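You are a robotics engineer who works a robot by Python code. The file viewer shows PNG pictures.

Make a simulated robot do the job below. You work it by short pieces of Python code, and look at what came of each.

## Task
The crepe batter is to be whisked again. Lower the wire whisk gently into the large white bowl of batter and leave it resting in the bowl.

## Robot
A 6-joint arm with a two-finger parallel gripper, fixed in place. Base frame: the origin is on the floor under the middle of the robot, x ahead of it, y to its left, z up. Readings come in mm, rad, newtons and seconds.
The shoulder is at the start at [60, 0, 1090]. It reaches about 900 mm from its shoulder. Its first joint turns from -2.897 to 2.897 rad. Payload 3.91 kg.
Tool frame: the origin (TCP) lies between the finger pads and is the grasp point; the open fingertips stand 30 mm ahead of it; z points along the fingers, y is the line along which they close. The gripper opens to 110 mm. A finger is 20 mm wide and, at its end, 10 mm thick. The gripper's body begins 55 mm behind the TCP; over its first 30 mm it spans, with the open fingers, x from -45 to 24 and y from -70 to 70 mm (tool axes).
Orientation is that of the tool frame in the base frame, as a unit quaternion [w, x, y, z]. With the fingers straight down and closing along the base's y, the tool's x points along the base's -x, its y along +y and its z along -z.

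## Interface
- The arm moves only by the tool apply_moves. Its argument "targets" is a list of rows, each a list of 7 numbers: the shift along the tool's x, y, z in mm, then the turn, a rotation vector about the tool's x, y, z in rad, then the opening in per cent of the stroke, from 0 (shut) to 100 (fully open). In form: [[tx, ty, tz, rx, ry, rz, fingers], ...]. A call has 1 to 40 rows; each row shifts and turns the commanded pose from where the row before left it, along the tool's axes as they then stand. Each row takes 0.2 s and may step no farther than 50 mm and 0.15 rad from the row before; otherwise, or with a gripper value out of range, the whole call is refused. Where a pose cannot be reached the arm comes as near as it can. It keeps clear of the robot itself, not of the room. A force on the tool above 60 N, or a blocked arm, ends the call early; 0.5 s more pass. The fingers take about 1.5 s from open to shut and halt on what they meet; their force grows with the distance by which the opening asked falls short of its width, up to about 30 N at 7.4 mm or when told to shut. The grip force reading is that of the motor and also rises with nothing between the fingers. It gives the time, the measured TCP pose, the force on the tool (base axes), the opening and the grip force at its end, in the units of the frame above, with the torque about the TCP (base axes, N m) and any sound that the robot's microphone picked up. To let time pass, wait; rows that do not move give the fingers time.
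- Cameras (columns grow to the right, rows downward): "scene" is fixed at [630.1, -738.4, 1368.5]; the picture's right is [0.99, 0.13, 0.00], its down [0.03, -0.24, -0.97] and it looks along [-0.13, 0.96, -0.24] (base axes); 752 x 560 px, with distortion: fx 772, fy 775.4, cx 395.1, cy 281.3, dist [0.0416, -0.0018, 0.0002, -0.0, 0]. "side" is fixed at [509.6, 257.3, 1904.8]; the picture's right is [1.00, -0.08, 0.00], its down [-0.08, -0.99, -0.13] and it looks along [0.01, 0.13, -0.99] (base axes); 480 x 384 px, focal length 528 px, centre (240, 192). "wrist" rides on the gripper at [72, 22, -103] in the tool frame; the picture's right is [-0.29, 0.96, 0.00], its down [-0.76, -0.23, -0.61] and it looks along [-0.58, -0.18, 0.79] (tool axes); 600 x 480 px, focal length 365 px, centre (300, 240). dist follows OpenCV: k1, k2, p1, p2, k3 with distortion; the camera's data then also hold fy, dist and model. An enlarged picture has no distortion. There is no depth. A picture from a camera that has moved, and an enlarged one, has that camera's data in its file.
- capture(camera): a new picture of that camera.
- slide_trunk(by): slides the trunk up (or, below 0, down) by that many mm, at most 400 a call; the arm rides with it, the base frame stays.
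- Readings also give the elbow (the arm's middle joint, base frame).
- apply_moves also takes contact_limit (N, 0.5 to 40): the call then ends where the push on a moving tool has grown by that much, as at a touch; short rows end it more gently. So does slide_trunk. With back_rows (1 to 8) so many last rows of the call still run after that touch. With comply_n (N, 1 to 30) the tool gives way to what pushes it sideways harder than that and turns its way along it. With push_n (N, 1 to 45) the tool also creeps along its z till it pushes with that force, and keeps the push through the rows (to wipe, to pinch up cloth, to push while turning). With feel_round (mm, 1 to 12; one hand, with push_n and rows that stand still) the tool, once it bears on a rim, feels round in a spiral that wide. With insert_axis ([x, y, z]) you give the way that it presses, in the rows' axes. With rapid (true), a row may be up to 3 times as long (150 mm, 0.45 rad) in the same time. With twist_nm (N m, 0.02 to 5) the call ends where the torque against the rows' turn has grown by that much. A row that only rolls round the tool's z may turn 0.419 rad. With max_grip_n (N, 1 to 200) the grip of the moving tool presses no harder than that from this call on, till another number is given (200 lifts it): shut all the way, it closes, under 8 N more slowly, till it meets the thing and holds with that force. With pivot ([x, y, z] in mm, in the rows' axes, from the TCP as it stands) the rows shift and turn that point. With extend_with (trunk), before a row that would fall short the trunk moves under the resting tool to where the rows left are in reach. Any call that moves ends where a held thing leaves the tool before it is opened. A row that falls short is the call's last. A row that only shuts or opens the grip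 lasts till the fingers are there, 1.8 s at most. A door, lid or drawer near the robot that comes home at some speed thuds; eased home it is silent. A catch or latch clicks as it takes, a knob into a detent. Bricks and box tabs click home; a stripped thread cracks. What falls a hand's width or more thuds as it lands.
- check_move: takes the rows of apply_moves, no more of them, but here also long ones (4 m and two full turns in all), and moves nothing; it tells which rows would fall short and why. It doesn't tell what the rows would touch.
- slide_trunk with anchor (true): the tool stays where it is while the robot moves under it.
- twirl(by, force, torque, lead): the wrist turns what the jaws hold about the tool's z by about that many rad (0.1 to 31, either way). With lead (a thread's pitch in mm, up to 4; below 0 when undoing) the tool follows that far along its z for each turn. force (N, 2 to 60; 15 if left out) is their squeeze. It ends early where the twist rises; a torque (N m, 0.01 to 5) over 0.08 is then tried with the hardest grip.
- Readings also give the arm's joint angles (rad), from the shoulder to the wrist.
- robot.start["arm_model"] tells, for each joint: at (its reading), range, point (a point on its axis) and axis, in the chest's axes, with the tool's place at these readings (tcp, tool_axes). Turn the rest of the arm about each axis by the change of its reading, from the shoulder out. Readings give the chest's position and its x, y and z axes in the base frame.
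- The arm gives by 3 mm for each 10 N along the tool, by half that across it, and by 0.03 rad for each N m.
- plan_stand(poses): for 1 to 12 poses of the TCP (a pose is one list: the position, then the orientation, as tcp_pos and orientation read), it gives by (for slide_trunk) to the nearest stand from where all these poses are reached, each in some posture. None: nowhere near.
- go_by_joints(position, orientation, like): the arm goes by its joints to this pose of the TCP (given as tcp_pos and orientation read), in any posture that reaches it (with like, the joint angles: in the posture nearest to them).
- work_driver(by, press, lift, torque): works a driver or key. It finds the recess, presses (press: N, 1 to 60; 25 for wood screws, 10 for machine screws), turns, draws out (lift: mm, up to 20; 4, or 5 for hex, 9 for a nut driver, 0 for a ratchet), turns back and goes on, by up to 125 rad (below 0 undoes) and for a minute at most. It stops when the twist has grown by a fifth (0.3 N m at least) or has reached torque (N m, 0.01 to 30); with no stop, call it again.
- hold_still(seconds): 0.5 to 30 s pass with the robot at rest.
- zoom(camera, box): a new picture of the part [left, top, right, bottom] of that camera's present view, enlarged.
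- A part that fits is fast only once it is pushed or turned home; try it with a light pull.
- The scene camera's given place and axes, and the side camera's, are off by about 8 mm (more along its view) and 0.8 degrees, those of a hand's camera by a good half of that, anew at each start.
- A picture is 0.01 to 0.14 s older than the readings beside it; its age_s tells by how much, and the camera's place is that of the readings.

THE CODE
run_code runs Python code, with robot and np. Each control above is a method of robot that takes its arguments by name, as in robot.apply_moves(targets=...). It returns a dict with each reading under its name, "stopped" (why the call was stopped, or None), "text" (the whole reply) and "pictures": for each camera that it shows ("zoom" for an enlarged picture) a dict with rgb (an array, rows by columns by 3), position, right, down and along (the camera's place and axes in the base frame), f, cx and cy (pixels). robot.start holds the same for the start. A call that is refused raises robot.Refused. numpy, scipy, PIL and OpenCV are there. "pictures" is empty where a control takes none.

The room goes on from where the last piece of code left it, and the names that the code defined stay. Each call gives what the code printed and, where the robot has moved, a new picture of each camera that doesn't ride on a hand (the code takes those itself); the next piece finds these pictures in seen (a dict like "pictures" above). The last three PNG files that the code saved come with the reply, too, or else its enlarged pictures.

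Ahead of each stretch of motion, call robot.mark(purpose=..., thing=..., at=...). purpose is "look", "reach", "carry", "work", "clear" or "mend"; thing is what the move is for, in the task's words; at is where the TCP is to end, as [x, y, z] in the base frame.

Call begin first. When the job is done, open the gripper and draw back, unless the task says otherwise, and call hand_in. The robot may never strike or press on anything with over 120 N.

Request:
begin()

```text
The code runs in /workdir/runs/start0.
time: 0.0
tcp_pos: [149.8, 368.2, 1190.1]
orientation: [0.0, 0.0, 1.0, -0.001]
ft_force: [0.1, -0.3, 0.1]
torque: [0.03, -0.01, 0.01]
grip_width: 110.1
grip_force: 0.0
joint angles: [-1.328, 0.208, 0.0, 1.438, 0.0, 1.496, 1.328]
elbow: [71.1, 44.3, 1451.8]
trunk travel left (down, up): [-530.0, 60.0]
chest position: [0.1, 1.4, 1089.6]
chest axes: [[1.0, 0.0004, 0.0001], [-0.0004, 1.0, -0.0011], [-0.0001, 0.0011, 1.0]]
at 0 s; pictures: scene, side
```

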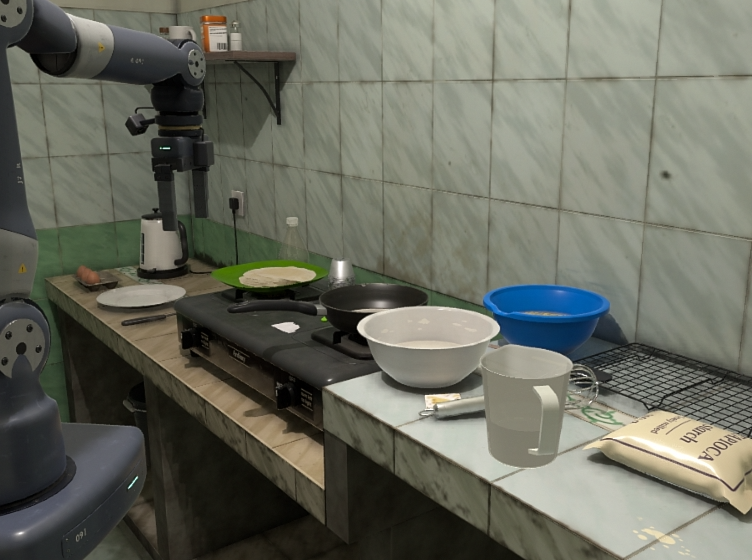

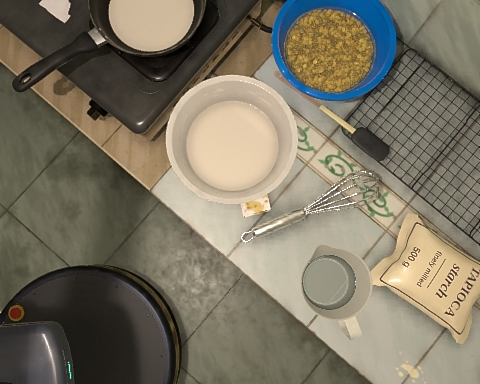

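```python
from PIL import Image
print(robot.start.keys())
print(robot.start['arm_model'])
for c,p in robot.start['pictures'].items():
    print(c,{k:v for k,v in p.items() if k!='rgb'})
z1=robot.zoom(camera='side',box=[225,145,405,289])
z2=robot.zoom(camera='scene',box=[340,270,640,490])
w=robot.capture(camera='wrist')
for n,r in (('z1',z1),('z2',z2),('w',w)):
    for c,p in r['pictures'].items():
        print(n,c,p['rgb'].shape,{k:v for k,v in p.items() if k!='rgb'})
        Image.fromarray(p['rgb']).save(n+'.png')
```

```text
dict_keys(['stopped', 'text', 'time', 'tcp_pos', 'orientation', 'ft_force', 'torque', 'grip_width', 'grip_force', 'joint angles', 'elbow', 'trunk travel left (down, up)', 'chest position', 'chest axes', 'pictures', 'arm_model'])
{'at': [-1.32872, 0.20839, 0.0, 1.43815, 0.0, 1.49505, 1.32837], 'range': [[-2.86234, 2.86234], [-1.46608, 2.05949], [0.0, 0.0], [0.03491, 2.6529], [-2.86234, 2.86234], [-2.00713, 2.00713], [-3.00197, 3.00197]], 'point': [[60.1, -1.0, -165.5], [60.1, -1.2, 0.2], [65.6, 20.6, 107.0], [71.2, 43.0, 362.5], [96.3, 144.9, 324.6], [151.0, 366.1, 307.5], [151.0, 366.2, 237.5]], 'axis': [[-0.0001, 0.0011, -1.0], [-0.9708, 0.2398, 0.0004], [0.0, 0.0, 0.0], [-0.9708, 0.2398, 0.0004], [0.2391, 0.9681, -0.0747], [-0.9708, 0.2398, 0.0003], [0.0, 0.0011, -1.0]], 'slides': [False, False, False, False, False, False, False], 'tcp': [151.0, 366.3, 102.5], 'tool_axes': [[-1.0, -0.0004, 0.0], [-0.0004, 1.0, 0.0011], [0.0, 0.0011, -1.0]]}
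scene {'position': array([ 630.1, -738.4, 1368.5]), 'right': array([0.9916, 0.129 , 0.    ]), 'down': array([ 0.0307, -0.2358, -0.9713]), 'along': array([-0.1253,  0.9632, -0.2378]), 'f': 772.0, 'cx': 395.1, 'cy': 281.3, 'fy': 775.4, 'dist': array([ 0.0416, -0.0018,  0.0002, -0.    ,  0.    ]), 'model': 'radial', 'age_s': 0.086}
wrist {'position': array([  77.6,  391.7, 1294.3]), 'right': array([ 2.888e-01,  9.574e-01, -4.000e-04]), 'down': array([ 0.7604, -0.2292,  0.6076]), 'along': array([ 0.5816, -0.1758, -0.7942]), 'f': 365.1, 'cx': 300.0, 'cy': 240.0, 'age_s': 0.042}
side {'position': array([ 509.6,  257.3, 1904.8]), 'right': array([ 0.9966, -0.0819,  0.    ]), 'down': array([-0.0813, -0.9883, -0.1293]), 'along': array([ 0.0106,  0.1289, -0.9916]), 'f': 527.5, 'cx': 240.0, 'cy': 192.0, 'age_s': 0.084}
z1 zoom (384, 480, 3) {'position': array([ 509.6,  257.3, 1904.8]), 'right': array([ 0.9966, -0.0819,  0.    ]), 'down': array([-0.0813, -0.9883, -0.1293]), 'along': array([ 0.0106,  0.1289, -0.9916]), 'f': 1406.7, 'cx': 40.0, 'cy': 125.3, 'age_s': 0.084}
z2 zoom (561, 752, 3) {'position': array([ 630.1, -738.4, 1368.5]), 'right': array([0.9916, 0.129 , 0.    ]), 'down': array([ 0.0307, -0.2358, -0.9713]), 'along': array([-0.1253,  0.9632, -0.2378]), 'f': 1941.4, 'cx': 138.5, 'cy': 34.1, 'age_s': 0.086}
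w wrist (480, 600, 3) {'position': array([  77.6,  391.7, 1294.3]), 'right': array([ 2.888e-01,  9.574e-01, -4.000e-04]), 'down': array([ 0.7604, -0.2292,  0.6076]), 'along': array([ 0.5816, -0.1758, -0.7942]), 'f': 365.1, 'cx': 300.0, 'cy': 240.0, 'age_s': 0.042}
at 0 s; pictures: z1.png, z2.png, w.png
```

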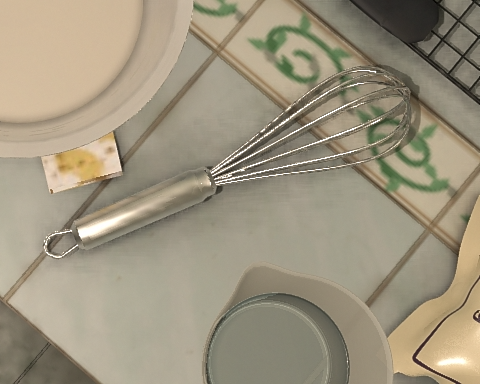

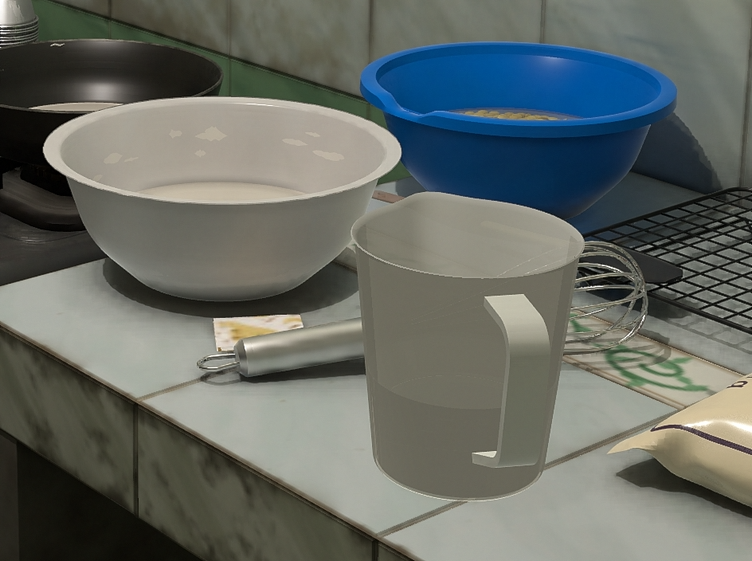

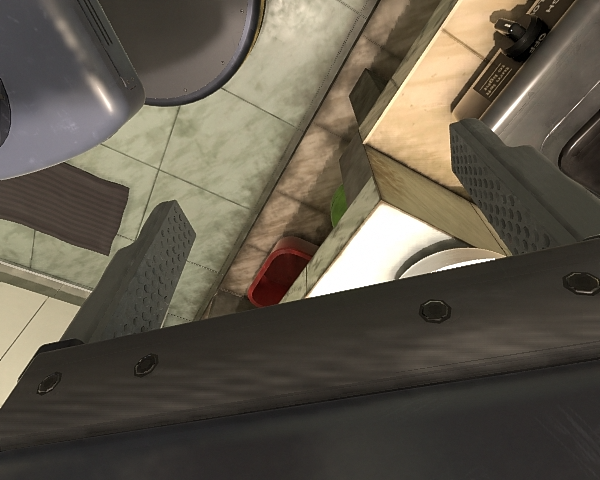

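```python
import cv2
def ray(p,u,v):
    fy=p.get('fy',p['f'])
    if 'dist' in p:
        K=np.array([[p['f'],0,p['cx']],[0,fy,p['cy']],[0,0,1]])
        x,y=cv2.undistortPoints(np.array([[[u,v]]],float),K,np.array(p['dist']))[0,0]
    else:
        x,y=(u-p['cx'])/p['f'],(v-p['cy'])/fy
    d=x*p['right']+y*p['down']+p['along']
    return np.array(p['position'],float),d/np.linalg.norm(d)
def proj(p,X):
    X=np.atleast_2d(X)-p['position']
    x=X@p['right']/(X@p['along']);y=X@p['down']/(X@p['along'])
    if 'dist' in p:
        r2=x*x+y*y;k=1+p['dist'][0]*r2+p['dist'][1]*r2*r2;x=x*k;y=y*k
    return np.c_[x*p['f']+p['cx'],y*p.get('fy',p['f'])+p['cy']]
def tri(*rs):
    A=np.zeros((3,3));b=np.zeros(3)
    for o,d in rs:
        M=np.eye(3)-np.outer(d,d);A+=M;b+=M@o
    X=np.linalg.solve(A,b)
    return X,[np.linalg.norm(np.cross(X-o,d)) for o,d in rs]
def onz(p,u,v,z):
    o,d=ray(p,u,v);return o+d*(z-o[2])/d[2]
Z1=z1['pictures']['zoom'];Z2=z2['pictures']['zoom']
print('loop end',tri(ray(Z1,44,248),ray(Z2,197,363)))
print('handle end',tri(ray(Z1,78,236),ray(Z2,241,358)))
print('card corner',tri(ray(Z1,50,194),ray(Z2,217,351)))
print('tile corner',tri(ray(Z1,3,299),ray(Z2,136,400)))
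Z3=robot.zoom(camera='side',box=[145,65,325,209])['pictures']['zoom']
Z4=robot.zoom(camera='scene',box=[350,290,510,410])['pictures']['zoom']
Z5=robot.zoom(camera='scene',box=[410,330,610,480])['pictures']['zoom']
for n,p in (('z3',Z3),('z4',Z4),('z5',Z5)):
    im=Image.fromarray(p['rgb'])
    if n=='z3': im=im.resize((960,768),Image.LANCZOS)
    im.save(n+'.png')
```

```text
loop end (array([522.42733355, 299.77233532, 917.60199254]), [np.float64(6.618097412716123), np.float64(6.618097412716206)])
handle end (array([547.08356023, 306.03604616, 919.26998604]), [np.float64(6.887713839474841), np.float64(6.88771383947502)])
card corner (array([530.25718805, 337.82983276, 909.36246662]), [np.float64(7.008246889556064), np.float64(7.008246889556295)])
tile corner (array([490.99931863, 267.03991606, 907.63811953]), [np.float64(6.833374506309278), np.float64(6.833374506309217)])
at 0 s; pictures: z3.png, z4.png, z5.png
```

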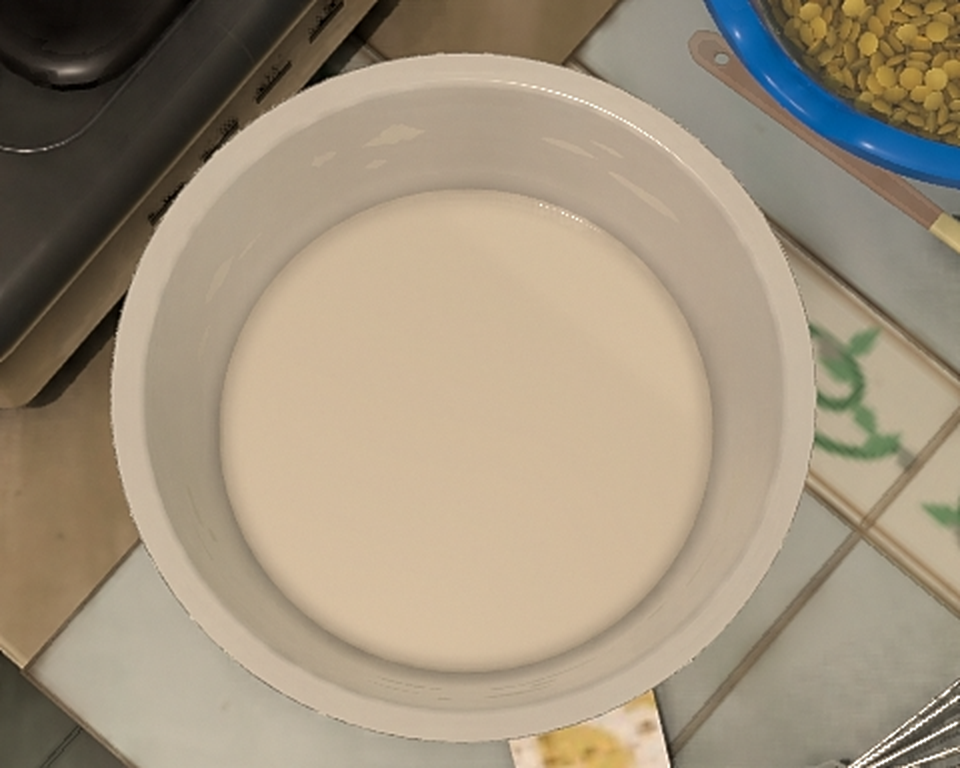

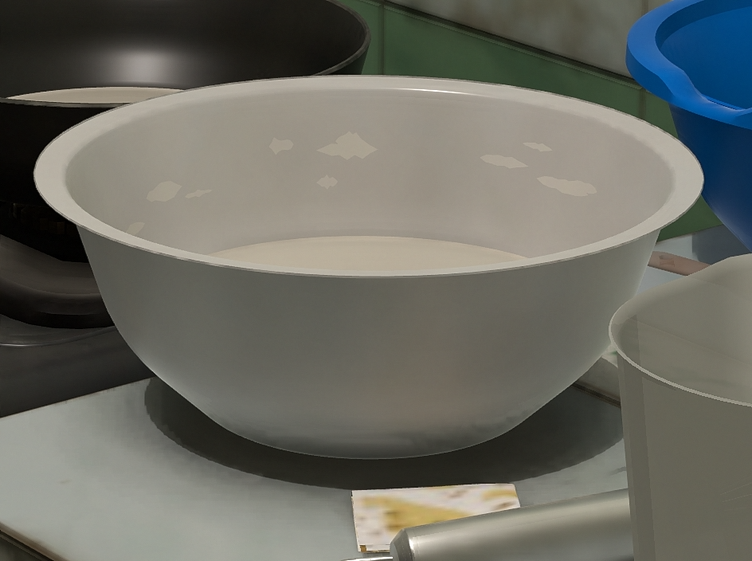

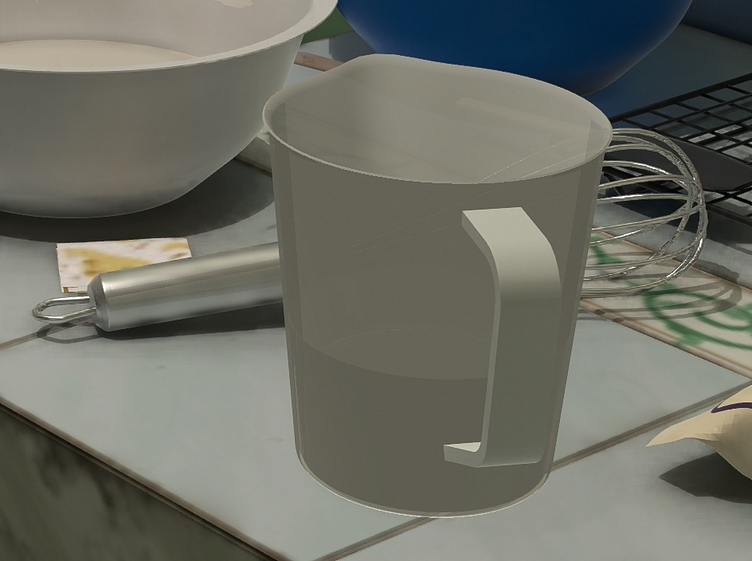

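```python
from scipy.optimize import least_squares
from scipy.spatial.transform import Rotation as Rot
def circ(P):
    A=np.c_[2*P[:,0],2*P[:,1],np.ones(len(P))];s=np.linalg.lstsq(A,(P[:,:2]**2).sum(1),rcond=None)[0]
    r=np.sqrt(s[2]+s[0]**2+s[1]**2);return s[:2],r,np.std(np.linalg.norm(P[:,:2]-s[:2],axis=1))
rim3=[(111,400),(816,390),(470,53),(465,742),(190,615),(694,658),(250,120),(700,142)]
rim4=[(34,175),(704,178),(370,75),(370,277),(200,87),(540,90),(200,263),(540,265),(80,224),(660,228)]
for z in (990,1000,1005,1010,1015,1020):
    a=circ(np.array([onz(Z3,u/2,v/2,z) for u,v in rim3]));b=circ(np.array([onz(Z4,u,v,z) for u,v in rim4]))
    print(z,a,b)
bat3=[(220,430),(712,430),(467,189),(467,672)]
for z in (940,950,960):
    a=circ(np.array([onz(Z3,u/2,v/2,z) for u,v in bat3]));print('batter',z,a,onz(Z4,370,236,z))
print('splash',tri(ray(Z3,397/2,133/2),ray(Z4,348,147)),tri(ray(Z3,643/2,195/2),ray(Z4,567,187)))
print('inner rim',circ(np.array([onz(Z3,u/2,v/2,1005) for u,v in [(145,400),(783,395),(467,86),(467,711)]])))
print('tip',tri(ray(Z1,411,105),ray(Z5,707,210)))
print('jug spout',tri(ray(Z1,252,267),ray(Z5,375,55)))
Z6=robot.zoom(camera='scene',box=[110,110,270,240])['pictures']['zoom']
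im=Z6['rgb'].copy()
t=np.array(robot.start['tcp_pos'])
for dx in(-10,10):
  for dy in (-65,-55,55,65):
    u,v=proj(Z6,t+[dx,dy,-30])[0];cv2.circle(im,(int(u),int(v)),2,(255,0,0),-1)
Image.fromarray(im).save('z6.png')
Z7=robot.zoom(camera='side',box=[230,190,320,262])['pictures']['zoom']
Image.fromarray(Z7['rgb']).resize((960,768),Image.LANCZOS).save('z7.png')
Z8=robot.zoom(camera='side',box=[300,150,390,222])['pictures']['zoom']
Image.fromarray(Z8['rgb']).resize((960,768),Image.LANCZOS).save('z8.png')
```

```text
990 (array([512.80927675, 472.93087382]), np.float64(117.16363699631013), np.float64(0.30887357685858)) (array([525.39460437, 494.37558176]), np.float64(120.46719776767928), np.float64(1.4280378133682716))
1000 (array([512.77419502, 470.57373703]), np.float64(115.8828801423928), np.float64(0.30549717133983806)) (array([528.16092923, 461.80555318]), np.float64(117.28444485439859), np.float64(1.3903089411524108))
1005 (array([512.75665416, 469.39516863]), np.float64(115.24250171543373), np.float64(0.3038089685804422)) (array([529.54409165, 445.52053889]), np.float64(115.69306839776004), np.float64(1.3714445050444597))
1010 (array([512.73911329, 468.21660023]), np.float64(114.60212328847498), np.float64(0.3021207658210463)) (array([530.92725408, 429.2355246 ]), np.float64(114.10169194111874), np.float64(1.3525800689365481))
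1015 (array([512.72157243, 467.03803184]), np.float64(113.96174486151668), np.float64(0.30043256306163885)) (array([532.3104165 , 412.95051031]), np.float64(112.51031548447934), np.float64(1.333715632828593))
1020 (array([512.70403156, 465.85946344]), np.float64(113.3213664345587), np.float64(0.2987443603022635)) (array([533.69357893, 396.66549602]), np.float64(110.9189390278419), np.float64(1.3148511967206424))
batter 940 (array([512.97995503, 471.66862055]), np.float64(86.13259126157485), np.float64(0.07003611849509285)) [520.46892653 568.0787105  940.        ]
batter 950 (array([512.94492233, 469.44672357]), np.float64(85.23984052296316), np.float64(0.06931020516080214)) [523.02741133 537.58912566 950.        ]
batter 960 (array([512.90988963, 467.22482659]), np.float64(84.34708978434581), np.float64(0.06858429182647975)) [525.58589612 507.09954082 960.        ]
splash (array([504.59469923, 569.35763003, 974.07507212]), [np.float64(7.059122574378284), np.float64(7.059122574378334)]) (array([587.44077556, 541.89947139, 969.68519625]), [np.float64(7.553737268809735), np.float64(7.5537372688096465)])
inner rim (array([513.00900162, 468.53034996]), np.float64(104.30107238869175), np.float64(0.05539797885485766))
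tip (array([783.8891782 , 375.60917408, 941.22183537]), [np.float64(6.684735140523369), np.float64(6.684735140523398)])
jug spout (array([ 648.5903935 ,  272.21079942, 1034.79210377]), [np.float64(6.758276095212504), np.float64(6.758276095212818)])
at 0 s; pictures: z6.png, z7.png, z8.png
```

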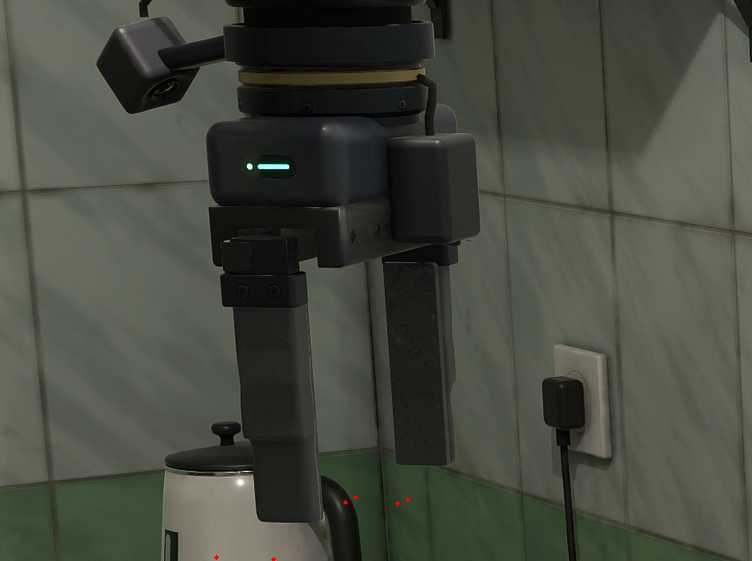

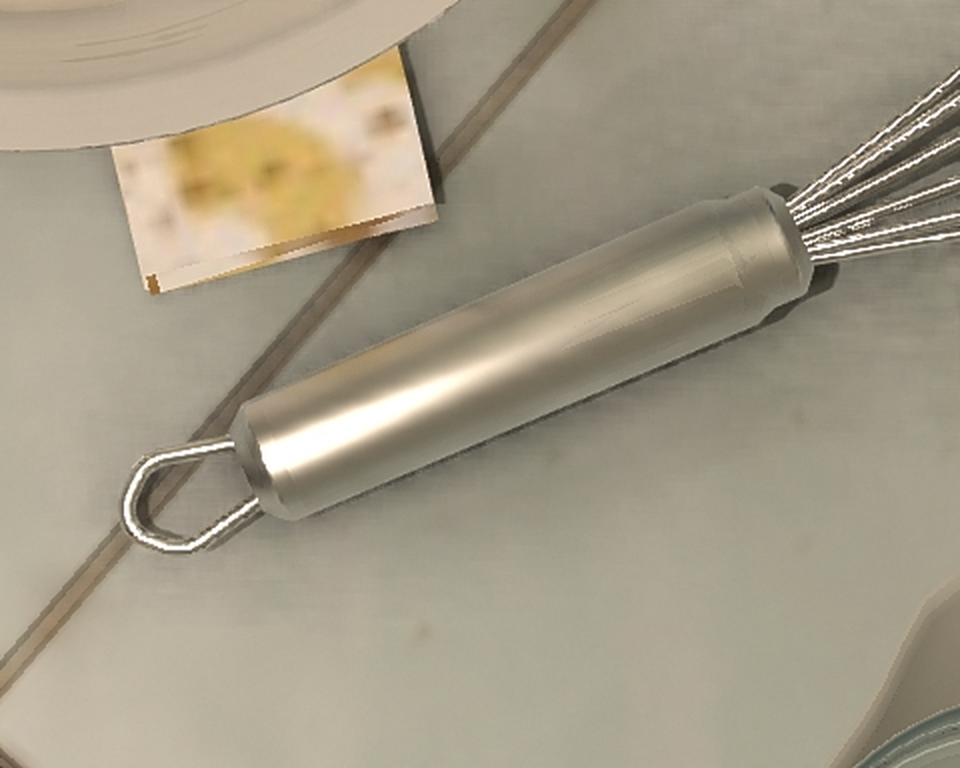

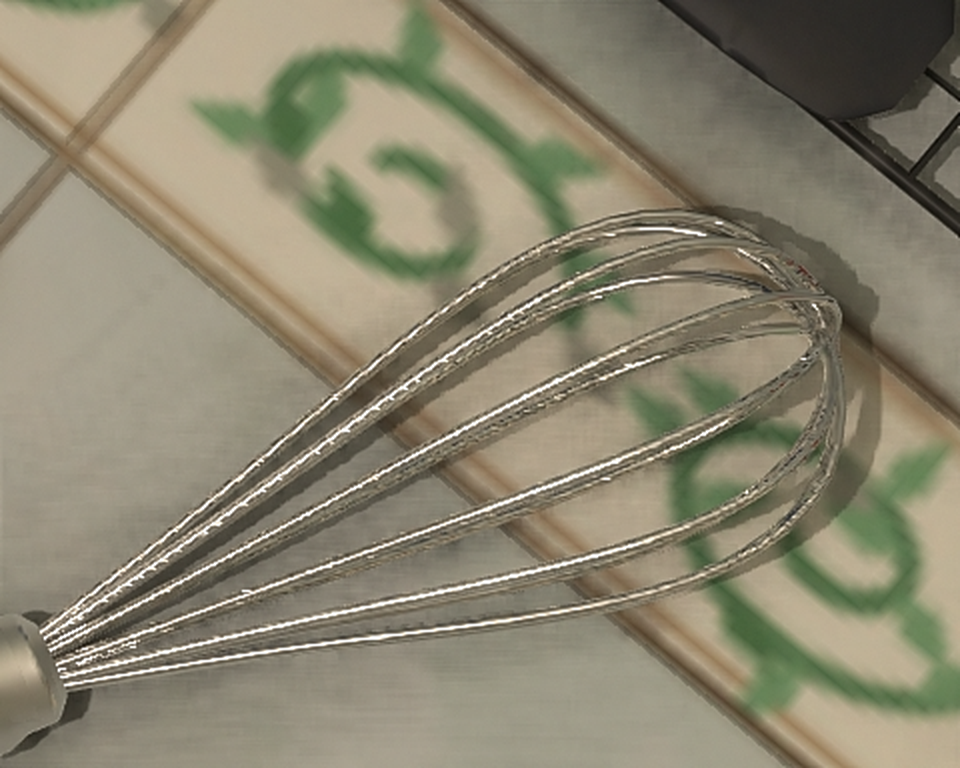

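```python
def Rq(q): return Rot.from_quat([q[1],q[2],q[3],q[0]]).as_matrix()
R0=Rq(robot.start['orientation']);t0=np.array(robot.start['tcp_pos'])
pts=np.array([t0+[-10,-65,-30],t0+[10,-65,-30],t0+[-10,55,-30],t0+[10,55,-30]])
obs=np.array([[257,520],[314,522],[396,464],[447,465]])
print(obs-proj(Z6,pts))
def corr(p,rv,dt=np.zeros(3)):
    q=dict(p);M=Rot.from_rotvec(rv).as_matrix()
    for k in('right','down','along'):q[k]=M@p[k]
    q['position']=p['position']+dt
    return q
s=least_squares(lambda x:np.r_[(proj(corr(Z6,x[:3],x[3:]),pts)-obs).ravel()/2,x[:3]/0.01,x[3:]/6],np.zeros(6))
cs=s.x;print(cs)
S=lambda p:corr(p,cs[:3],cs[3:])
Z9=robot.zoom(camera='scene',box=[115,95,245,195])['pictures']['zoom']
def drawbox(im,p,R,t,b,col,sc=1):
    c=np.array([[x,y,z] for x in b[0] for y in b[1] for z in b[2]])
    uv=proj(p,c@R.T+t)*sc
    for i in range(8):
        for j in range(i):
            if bin(i^j).count('1')==1: cv2.line(im,tuple(np.round(uv[i]).astype(int)),tuple(np.round(uv[j]).astype(int)),col,1,cv2.LINE_AA)
g=(255*(Z9['rgb']/255.)**0.55).astype(np.uint8)
g=cv2.resize(g,None,fx=1.5,fy=1.5,interpolation=cv2.INTER_CUBIC)
Image.fromarray(g).save('g0.png')
im=g.copy()
drawbox(im,S(Z9),R0,t0,[(-24,24),(-50,50),(-73,-55)],(255,0,0),1.5)
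drawbox(im,S(Z9),R0,t0,[(-45,-24),(-18,18),(-95,-60)],(0,255,0),1.5)
drawbox(im,S(Z9),R0,t0,[(-12,12),(-70,-55),(-65,-45)],(0,255,255),1.5)
Image.fromarray(im).save('g1.png')
Z10=robot.zoom(camera='side',box=[270,220,400,324])['pictures']['zoom']
Image.fromarray(Z10['rgb']).resize((960,768),Image.LANCZOS).save('z10.png')
```

```text
[[ 53.39193847 -43.20169315]
 [ 52.95394    -42.65873531]
 [ 50.66171294 -38.5155077 ]
 [ 49.34351958 -38.71142373]]
[-5.05592667e-03 -4.48669058e-03  1.10167339e-02 -3.88875867e+00
 -4.67043028e+00 -5.15966937e+00]
at 0 s; pictures: g0.png, g1.png, z10.png
```

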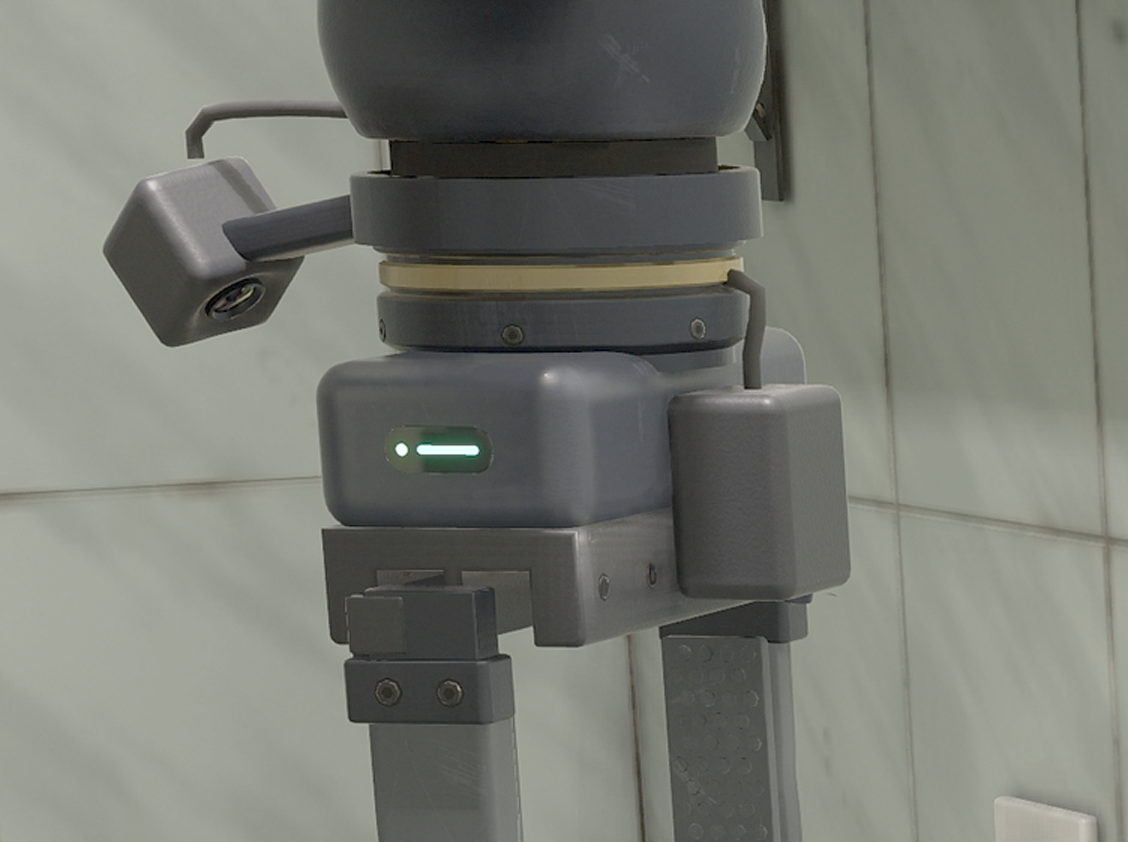

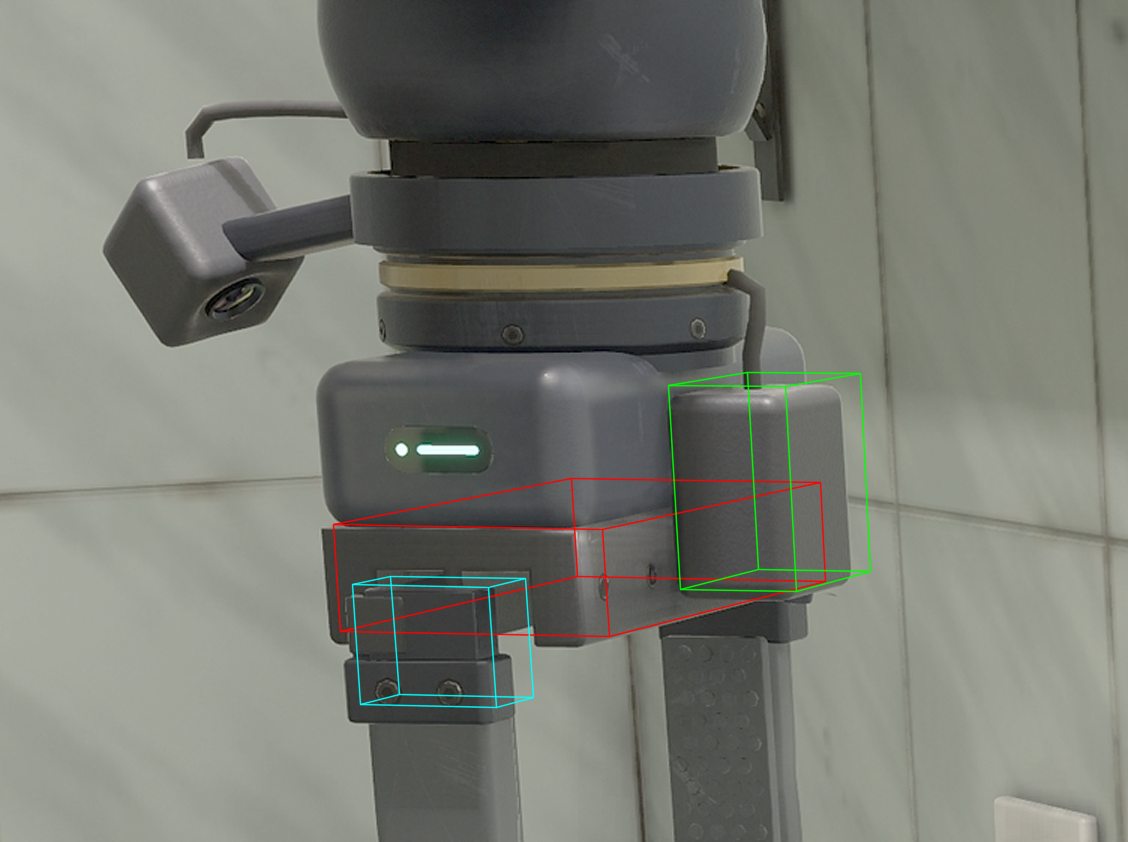

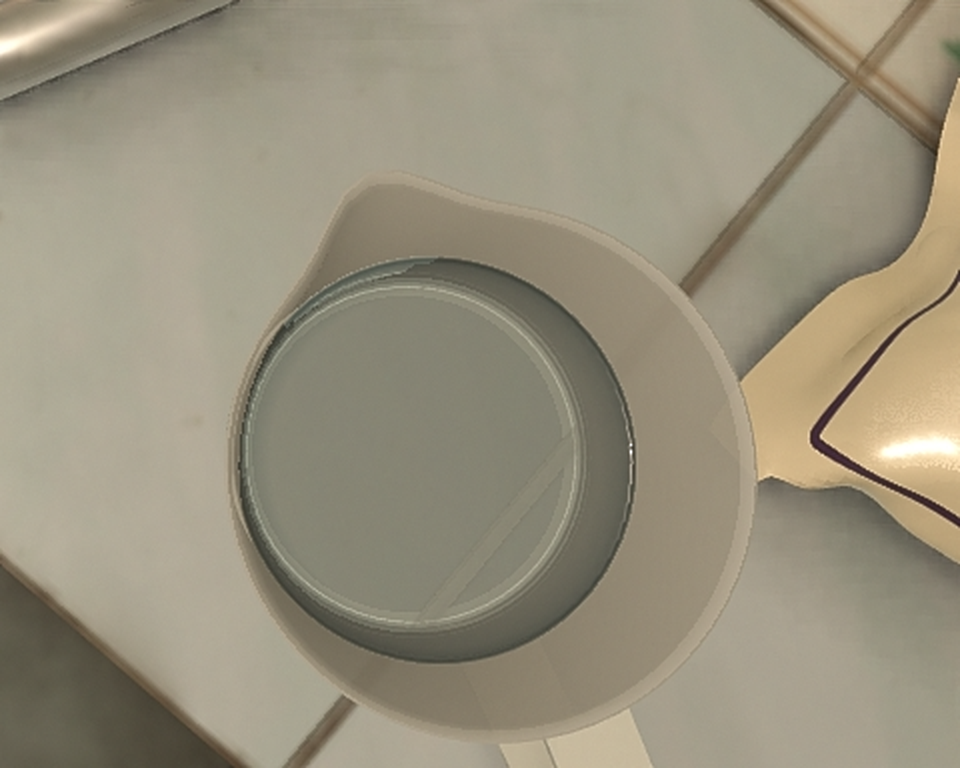

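```python
L,e=tri(ray(Z7,123/2,514/2),ray(S(Z5),33,312));print('loop',L,e)
H0,e=tri(ray(Z7,247/2,467/2),ray(S(Z5),95,303));print('h0',H0,e)
T,e=tri(ray(Z8,838/2,325/2),ray(S(Z5),707,210));print('tip',T,e)
print('card corner',tri(ray(Z1,50,194),ray(S(Z2),217,351)))
print('tile corner',tri(ray(Z1,3,299),ray(S(Z2),136,400)))
SP,e=tri(ray(Z10,385/2,174/2),ray(S(Z5),375,55));print('spout',SP,e)
for z in (980,983,985,988,990):
    a=circ(np.array([onz(Z3,u/2,v/2,z) for u,v in rim3]));b=circ(np.array([onz(S(Z4),u,v,z) for u,v in rim4]))
    print(z,a,b)
for z in (930,935,940):
    a=circ(np.array([onz(Z3,u/2,v/2,z) for u,v in bat3]));print('batter',z,a,onz(S(Z4),370,236,z))
ax=(T-H0)/np.linalg.norm(T-H0);print(ax,np.degrees(np.arctan2(ax[1],ax[0])),np.degrees(np.arcsin(ax[2])),np.linalg.norm(T-H0))
H1=onz(Z7,800/2,237/2,H0[2]+10);print('h1',H1,np.linalg.norm(H1-H0))
print('dia',np.linalg.norm(onz(Z7,480/2,298/2,910)-onz(Z7,530/2,420/2,910)),'balloon',np.linalg.norm(onz(Z8,560/2,235/2,925)-onz(Z8,700/2,582/2,925)))
jr=[(229,440),(240,370),(270,325),(310,270),(345,200),(385,174),(420,177),(480,197),(560,215),(640,255),(710,325),(757,460),(720,610),(630,708),(490,742),(345,695),(255,580)]
J=np.array([onz(Z10,u/2,v/2,SP[2]) for u,v in jr]);print(J.round(0)[:, :2].tolist());print(circ(J[8:]))
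j5=[(263,117),(612,130),(460,183),(350,168),(560,172),(520,75)]
for z in (1015,1020,1025): print(z,circ(np.array([onz(S(Z5),u,v,z) for u,v in j5])))
```

```text
loop [515.62327432 299.34923668 903.09894856] [np.float64(0.3584403324015208), np.float64(0.35844033240139705)]
h0 [538.66133872 305.77431888 905.57942833] [np.float64(0.10886766427001932), np.float64(0.10886766427009016)]
tip [779.26203406 384.77650335 927.57409305] [np.float64(1.245307642069528), np.float64(1.2453076420696718)]
card corner (array([523.14975229, 338.26197031, 895.10001996]), [np.float64(0.32815280210743847), np.float64(0.3281528021074665)])
tile corner (array([483.88387038, 266.35772298, 893.3493934 ]), [np.float64(0.03528018651801231), np.float64(0.035280186518025246)])
spout [ 644.96277722  274.32339717 1023.45466266] [np.float64(3.123183211566718), np.float64(3.1231832115669436)]
980 (array([512.84435848, 475.28801061]), np.float64(118.44439385022721), np.float64(0.3122499823773846)) (array([510.12815974, 480.26330881]), np.float64(118.68713871024357), np.float64(1.2261108346445098))
983 (array([512.83383396, 474.58086957]), np.float64(118.06016679405211), np.float64(0.3112370607217702)) (array([511.03661945, 470.68956735]), np.float64(117.75829979693367), np.float64(1.2165153597882832))
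985 (array([512.82681762, 474.10944221]), np.float64(117.8040154232674), np.float64(0.3105617796179727)) (array([511.64225926, 464.30707304]), np.float64(117.13907385472953), np.float64(1.2101183765508665))
988 (array([512.8162931 , 473.40230118]), np.float64(117.4197883670947), np.float64(0.30954885796233983)) (array([512.55071896, 454.73333158]), np.float64(116.21023494141961), np.float64(1.2005229016946621))
990 (array([512.80927675, 472.93087382]), np.float64(117.16363699631013), np.float64(0.30887357685858)) (array([513.15635877, 448.35083727]), np.float64(115.59100899921566), np.float64(1.1941259184572384))
batter 930 (array([513.01498773, 473.89051753]), np.float64(87.02534200019171), np.float64(0.07076203182945195)) [504.78228597 553.13874702 930.        ]
batter 935 (array([512.99747138, 472.77956904]), np.float64(86.57896663088269), np.float64(0.07039907516229267)) [506.18336668 538.18272879 935.        ]
batter 940 (array([512.97995503, 471.66862055]), np.float64(86.13259126157485), np.float64(0.07003611849509285)) [507.58444739 523.22671055 940.        ]
[0.94652964 0.31079673 0.08652761] 18.177797619614882 4.963873930944329 254.1924566578499
h1 [638.93867147 337.64336237 915.57942833] 105.69380017430846
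dia 23.263854195040878 balloon 65.65499535910043
[[607.0, 218.0], [611.0, 234.0], [619.0, 243.0], [629.0, 254.0], [639.0, 269.0], [648.0, 274.0], [656.0, 273.0], [669.0, 268.0], [686.0, 262.0], [703.0, 252.0], [717.0, 235.0], [724.0, 204.0], [712.0, 172.0], [690.0, 153.0], [658.0, 148.0], [628.0, 161.0], [610.0, 187.0]]
(array([665.32116375, 206.76850147]), np.float64(58.996130733279706), np.float64(0.3587983716520708))
1015 (array([663.27928606, 230.93417981]), np.float64(60.49940816467359), np.float64(0.40073352475038104))
1020 (array([662.74721955, 216.95353324]), np.float64(59.63101305156527), np.float64(0.39498148443915865))
1025 (array([662.21515304, 202.97288666]), np.float64(58.762617938459854), np.float64(0.38922944412798083))
at 0 s; pictures: none, as the robot has not moved
```

```python
BC=np.array([512.,475.]);ZR=982.;ZC=893.5
th=np.linspace(0,2*np.pi,240,endpoint=False)
def ring(c,r,z): return np.c_[c[0]+r*np.cos(th),c[1]+r*np.sin(th),np.full(len(th),z)]
# outer profile of the bowl from the silhouette
im=Z4['rgb'].copy()
for r,z in ((118,982),(107,975),(101,955),(95,938),(87,923),(75,908),(58,895)):
    for u,v in proj(S(Z4),ring([510.7,474],r,z)): cv2.circle(im,(int(round(u)),int(round(v))),0,(255,0,0),-1)
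Image.fromarray(im).resize((1128,842)).save('b.png')
bowl=np.vstack([ring(BC,r,z) for r,z in ((118,982),(112,982),(107,981),(101,955),(95,938),(87,923),(75,908),(58,895))])
Jd=np.vstack([np.linspace(J[i],J[(i+1)%len(J)],8,endpoint=False) for i in range(len(J))])
jug=np.vstack([Jd,Jd-[0,0,8]]+[ring([665,207],59-13*(1023-z)/130,z) for z in range(895,1024,8)])
def boxes(w):
    h=w/2
    return [[(-24,24),(-60,60),(-100,-54)],[(-45,-24),(-18,18),(-95,-58)],[(-40,40),(-40,40),(-230,-100)],[(40,100),(5,45),(-135,-92)],
            [(-12,12),(h,h+15),(-55,5)],[(-12,12),(-h-15,-h),(-55,5)],[(-10,10),(h,h+10),(5,30)],[(-10,10),(-h-10,-h),(5,30)]]
def clear(R,t,P,w=50):
    Q=(P-t)@R;o=[]
    for b in boxes(w):
        b=np.array(b);d=np.maximum(b[:,0]-Q,Q-b[:,1])
        o.append((np.linalg.norm(np.maximum(d,0),axis=1)+np.minimum(d.max(1),0)).min())
    return min(o),int(np.argmin(o))
Rdown=np.diag([-1.,1,-1])
def ori(head,pitch,roll=0):
    # pitch>0: top of the hand leans toward the whisk's head; roll>0: top leans to -y
    return Rot.from_euler('ZYX',[head,pitch,roll],degrees=True).as_matrix()@Rdown
for s_ in (25,35,45,55,65,80):
  for pitch in (0,-5,-15,-25):
    best=[]
    for roll in (-10,-5,0,5,10):
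        R=ori(18,pitch,roll);t=H0+ax*s_-R[:,2]*21
        cb=min(clear(R,t+[0,0,dz],bowl)[0] for dz in range(0,130,10));cj=min(clear(R,t+[0,0,dz],jug)[0] for dz in range(0,130,10))
        best.append((roll,round(cb),round(cj)))
    print(s_,pitch,best)
```

```text
25 0 [(-10, -8, 37), (-5, -4, 31), (0, 1, 25), (5, 5, 16), (10, 11, 8)]
25 -5 [(-10, -10, 40), (-5, -6, 34), (0, -1, 28), (5, 4, 22), (10, 11, 14)]
25 -15 [(-10, -13, 49), (-5, -10, 42), (0, -4, 36), (5, 2, 30), (10, 10, 24)]
25 -25 [(-10, -17, 52), (-5, -10, 51), (0, -4, 45), (5, 2, 39), (10, 10, 33)]
35 0 [(-10, -8, 31), (-5, -3, 26), (0, 2, 20), (5, 6, 11), (10, 12, 3)]
35 -5 [(-10, -9, 36), (-5, -5, 29), (0, -1, 23), (5, 4, 16), (10, 11, 8)]
35 -15 [(-10, -13, 43), (-5, -9, 36), (0, -5, 30), (5, 1, 24), (10, 9, 19)]
35 -25 [(-10, -17, 48), (-5, -12, 45), (0, -6, 38), (5, 0, 32), (10, 9, 26)]
45 0 [(-10, -7, 25), (-5, -3, 19), (0, 2, 14), (5, 7, 6), (10, 13, -1)]
45 -5 [(-10, -8, 29), (-5, -4, 24), (0, 0, 18), (5, 5, 11), (10, 11, 3)]
45 -15 [(-10, -12, 39), (-5, -9, 31), (0, -5, 25), (5, 0, 19), (10, 8, 13)]
45 -25 [(-10, -16, 41), (-5, -13, 39), (0, -7, 33), (5, -1, 26), (10, 7, 20)]
55 0 [(-10, -7, 20), (-5, -2, 14), (0, 3, 8), (5, 8, 0), (10, 14, -5)]
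55 -5 [(-10, -7, 23), (-5, -3, 17), (0, 1, 12), (5, 6, 6), (10, 11, -1)]
55 -15 [(-10, -11, 33), (-5, -8, 26), (0, -4, 21), (5, -1, 14), (10, 7, 7)]
55 -25 [(-10, -16, 35), (-5, -12, 34), (0, -8, 27), (5, -1, 20), (10, 6, 14)]
65 0 [(-10, -6, 18), (-5, -1, 12), (0, 4, 5), (5, 9, -4), (10, 15, -8)]
65 -5 [(-10, -7, 20), (-5, -3, 13), (0, 2, 6), (5, 7, 0), (10, 12, -5)]
65 -15 [(-10, -10, 27), (-5, -7, 20), (0, -3, 15), (5, 0, 8), (10, 7, 2)]
65 -25 [(-10, -15, 31), (-5, -12, 29), (0, -9, 22), (5, -2, 15), (10, 5, 9)]
80 0 [(-10, -5, 18), (-5, 0, 11), (0, 6, 4), (5, 11, -5), (10, 17, -13)]
80 -5 [(-10, -6, 18), (-5, -2, 11), (0, 3, 4), (5, 8, -5), (10, 14, -11)]
80 -15 [(-10, -10, 20), (-5, -6, 13), (0, -3, 6), (5, 1, 0), (10, 8, -4)]
80 -25 [(-10, -14, 27), (-5, -11, 20), (0, -8, 14), (5, -2, 7), (10, 5, 2)]
at 0 s; pictures: b.png
```

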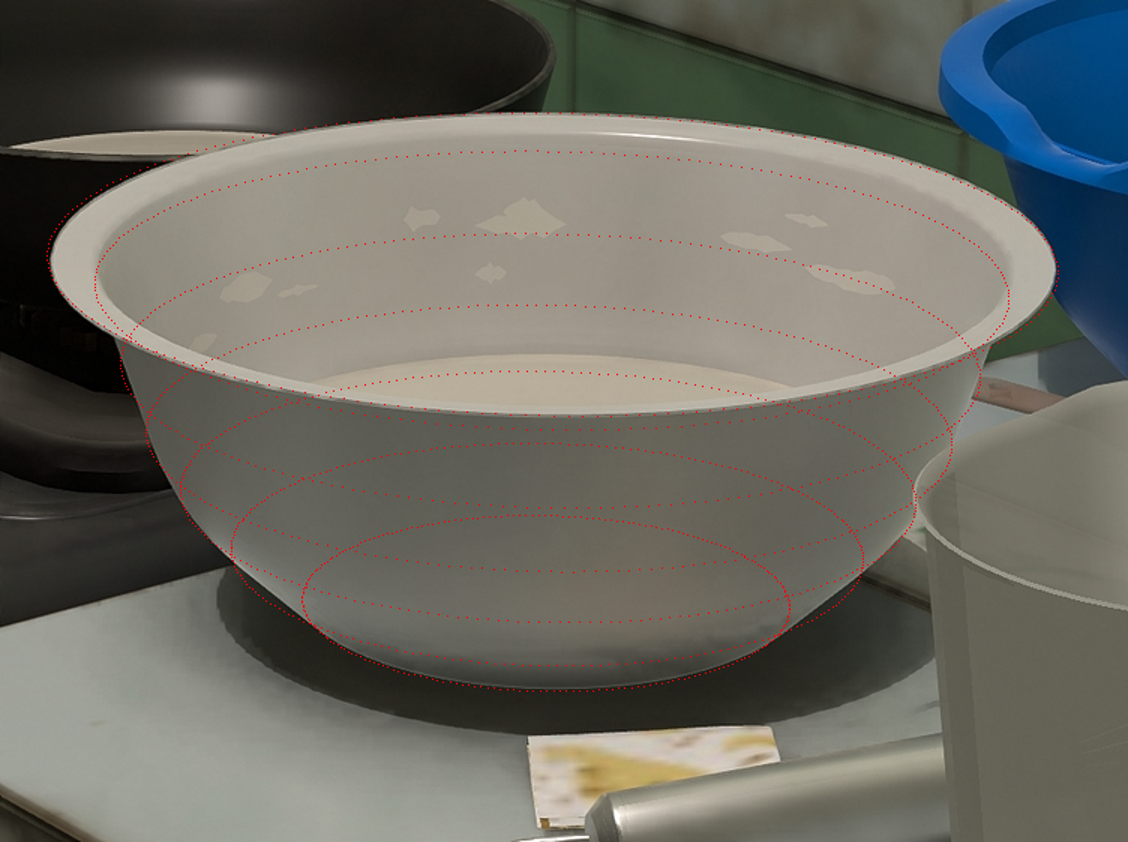

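```python
from scipy.spatial.transform import Slerp
from scipy.interpolate import BPoly
def rows_from(t,R,poses):
    rows=[]
    for p,Q,g in poses:
        rows.append([*(R.T@(p-t)),*Rot.from_matrix(R.T@Q).as_rotvec(),g]);t,R=p,Q
    return [[float(x) for x in r] for r in rows]
def ease(n):
    u=np.arange(1,n+1)/n;return (1-np.cos(np.pi*u))/2
def bez(ctrl,u): return BPoly(np.array(ctrl,float)[:,None,:],[0,1])(u)
def sl(Ra,Rb,u): return Slerp([0,1],Rot.from_matrix([Ra,Rb]))(np.clip(u,0,1)).as_matrix()
def tipz(R,t,w): return min((R@[x,y,30]+t)[2] for x in(-10,10) for y in(-w/2-10,w/2+10))
for s_ in (22,28,34):
  for pitch in (-5.5,-10):
    for roll in (8,10,12):
        R=ori(18,pitch,roll);t=H0+ax*s_-R[:,2]*23
        cb=min(clear(R,t+[0,0,dz],bowl,38)[0] for dz in range(0,130,10));cj=min(clear(R,t+[0,0,dz],jug,38)[0] for dz in range(0,130,10))
        print(s_,pitch,roll,round(cb),round(cj),round(tipz(R,t,38)-ZC,1))
Rg=ori(18,-6,10);tg=H0+ax*28-Rg[:,2]*23
tp=tg+np.array([-12,-8,95])
print(tg,tp)
u=ease(17)
P=bez([t0,t0+[170,-30,0],tp+[-50,-8,95],tp],u)
poses=[(p,Q,100+(36-100)*min(1,k*1.3)) for p,Q,k in zip(P,sl(R0,Rg,u),u)]
rows=rows_from(t0,R0,poses);print(np.round(np.linalg.norm(np.array(rows)[:,:3],axis=1)))
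print(robot.check_move(targets=rows_from(t0,R0,poses+[(tg,Rg,36),(tg+[0,0,140],Rg,0),(np.array([390,435,1100]),ori(18,23),0),(np.array([390,435,1025]),ori(18,23),0)]))['text'])
```

```text
22 -5.5 8 10 19 2.1
22 -5.5 10 13 16 1.2
22 -5.5 12 16 13 0.2
22 -10 8 9 25 1.4
22 -10 10 12 22 0.5
22 -10 12 16 20 -0.4
28 -5.5 8 10 15 2.6
28 -5.5 10 13 12 1.7
28 -5.5 12 16 9 0.7
28 -10 8 9 21 2.0
28 -10 10 12 18 1.0
28 -10 12 15 15 0.1
34 -5.5 8 10 12 3.1
34 -5.5 10 13 9 2.2
34 -5.5 12 16 6 1.2
34 -10 8 8 17 2.5
34 -10 10 12 14 1.5
34 -10 12 15 11 0.6
[564.14660413 309.94655708 930.52869738] [ 552.14660413  301.94655708 1025.52869738]
[ 4. 13. 21. 29. 36. 41. 44. 45. 44. 41. 37. 31. 25. 20. 14.  8.  3.]
every row is in reach
at 0 s; pictures: scene, side
```

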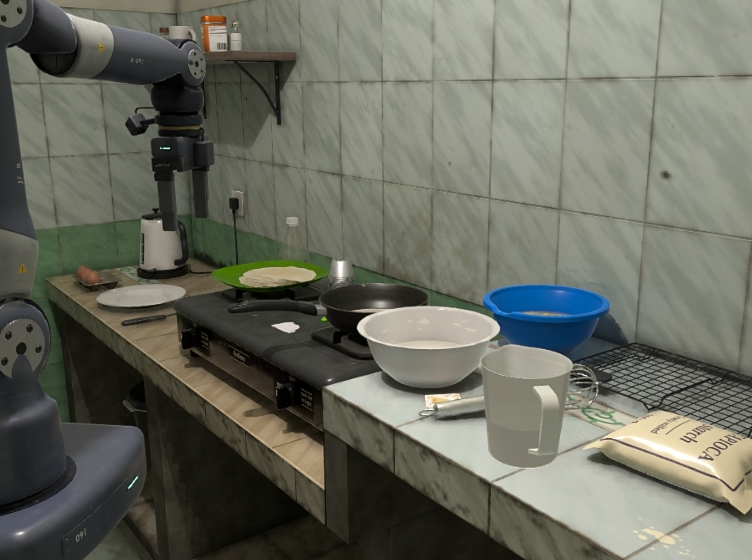

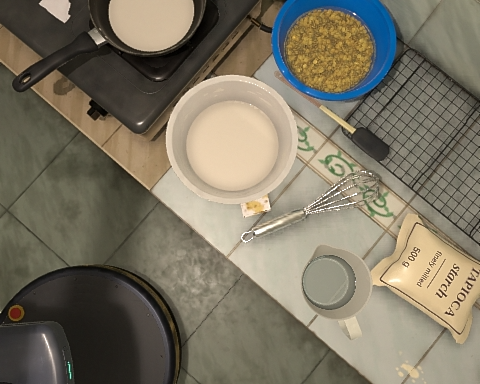

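```python
Rg=ori(18,-7,10);tg=H0+ax*28-Rg[:,2]*23
tp=tg+np.array([-8,-7,70])
u=ease(18)
P=bez([t0,t0+[170,-30,0],tp+[-40,-10,110],tp],u)
poses=[(p,Q,100+(36-100)*min(1,k*1.3)) for p,Q,k in zip(P,sl(R0,Rg,u),u)]
print(min(clear(Q,p,bowl,g*1.1)[0] for p,Q,g in poses),min(clear(Q,p,jug,g*1.1)[0] for p,Q,g in poses))
robot.mark(purpose='reach',thing='wire whisk',at=[float(x) for x in tg])
r=robot.apply_moves(targets=rows_from(t0,R0,poses));print(r['text'],tp)
tc,Rc=tp.copy(),Rg.copy()
print(Rot.from_matrix(Rg.T@Rq(r['orientation'])).as_rotvec())
W1=robot.capture(camera='wrist')['pictures']['wrist']
im=cv2.resize(W1['rgb'],None,fx=2,fy=2,interpolation=cv2.INTER_CUBIC)
for X in (L,H0,H0+ax*28,H1,np.array([523.1,338.3,895.1]),np.array([483.9,266.4,893.3])):
    u_,v_=proj(W1,X)[0]*2;cv2.circle(im,(int(u_),int(v_)),3,(255,0,0),-1)
for u_,v_ in proj(W1,ring(BC,118,982))*2:
    if abs(u_)<3000 and abs(v_)<3000: cv2.circle(im,(int(u_),int(v_)),2,(0,255,0),-1)
Image.fromarray(im).save('w1.png')
Z11=robot.zoom(camera='scene',box=[370,280,570,430])['pictures']['zoom']
im=cv2.resize(Z11['rgb'],None,fx=1.5,fy=1.5,interpolation=cv2.INTER_CUBIC)
bb=boxes(r['grip_width'])
for b in (bb[0],bb[6],bb[7]): drawbox(im,S(Z11),Rq(r['orientation']),np.array(r['tcp_pos']),b,(255,0,0),1.5)
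Image.fromarray(im).save('z11.png')
```

```text
24.781092015235476 29.607656272104556
time: 4.7
tcp_pos: [557.5, 301.9, 1002.7]
orientation: [0.044, -0.159, 0.982, 0.097]
ft_force: [0.0, -0.6, -0.1]
torque: [-0.01, -0.01, -0.01]
grip_width: 41.1
grip_force: 0.0
joint angles: [-0.492, 0.834, 0.0, 1.121, 0.178, 1.047, 0.093]
elbow: [278.6, 118.9, 1357.8]
joints allow a turn about the tool's z of: [2.793, -2.967]
trunk travel left (down, up): [-530.0, 60.0]
chest position: [0.5, 0.4, 1089.1]
chest axes: [[1.0, 0.0, -0.0009], [0.0, 1.0, -0.0011], [0.0009, 0.0011, 1.0]] [ 555.77304724  302.82518109 1000.48394564]
[-0.00355025  0.00404468  0.00438969]
at 5 s; pictures: scene, side, w1.png, z11.png
```

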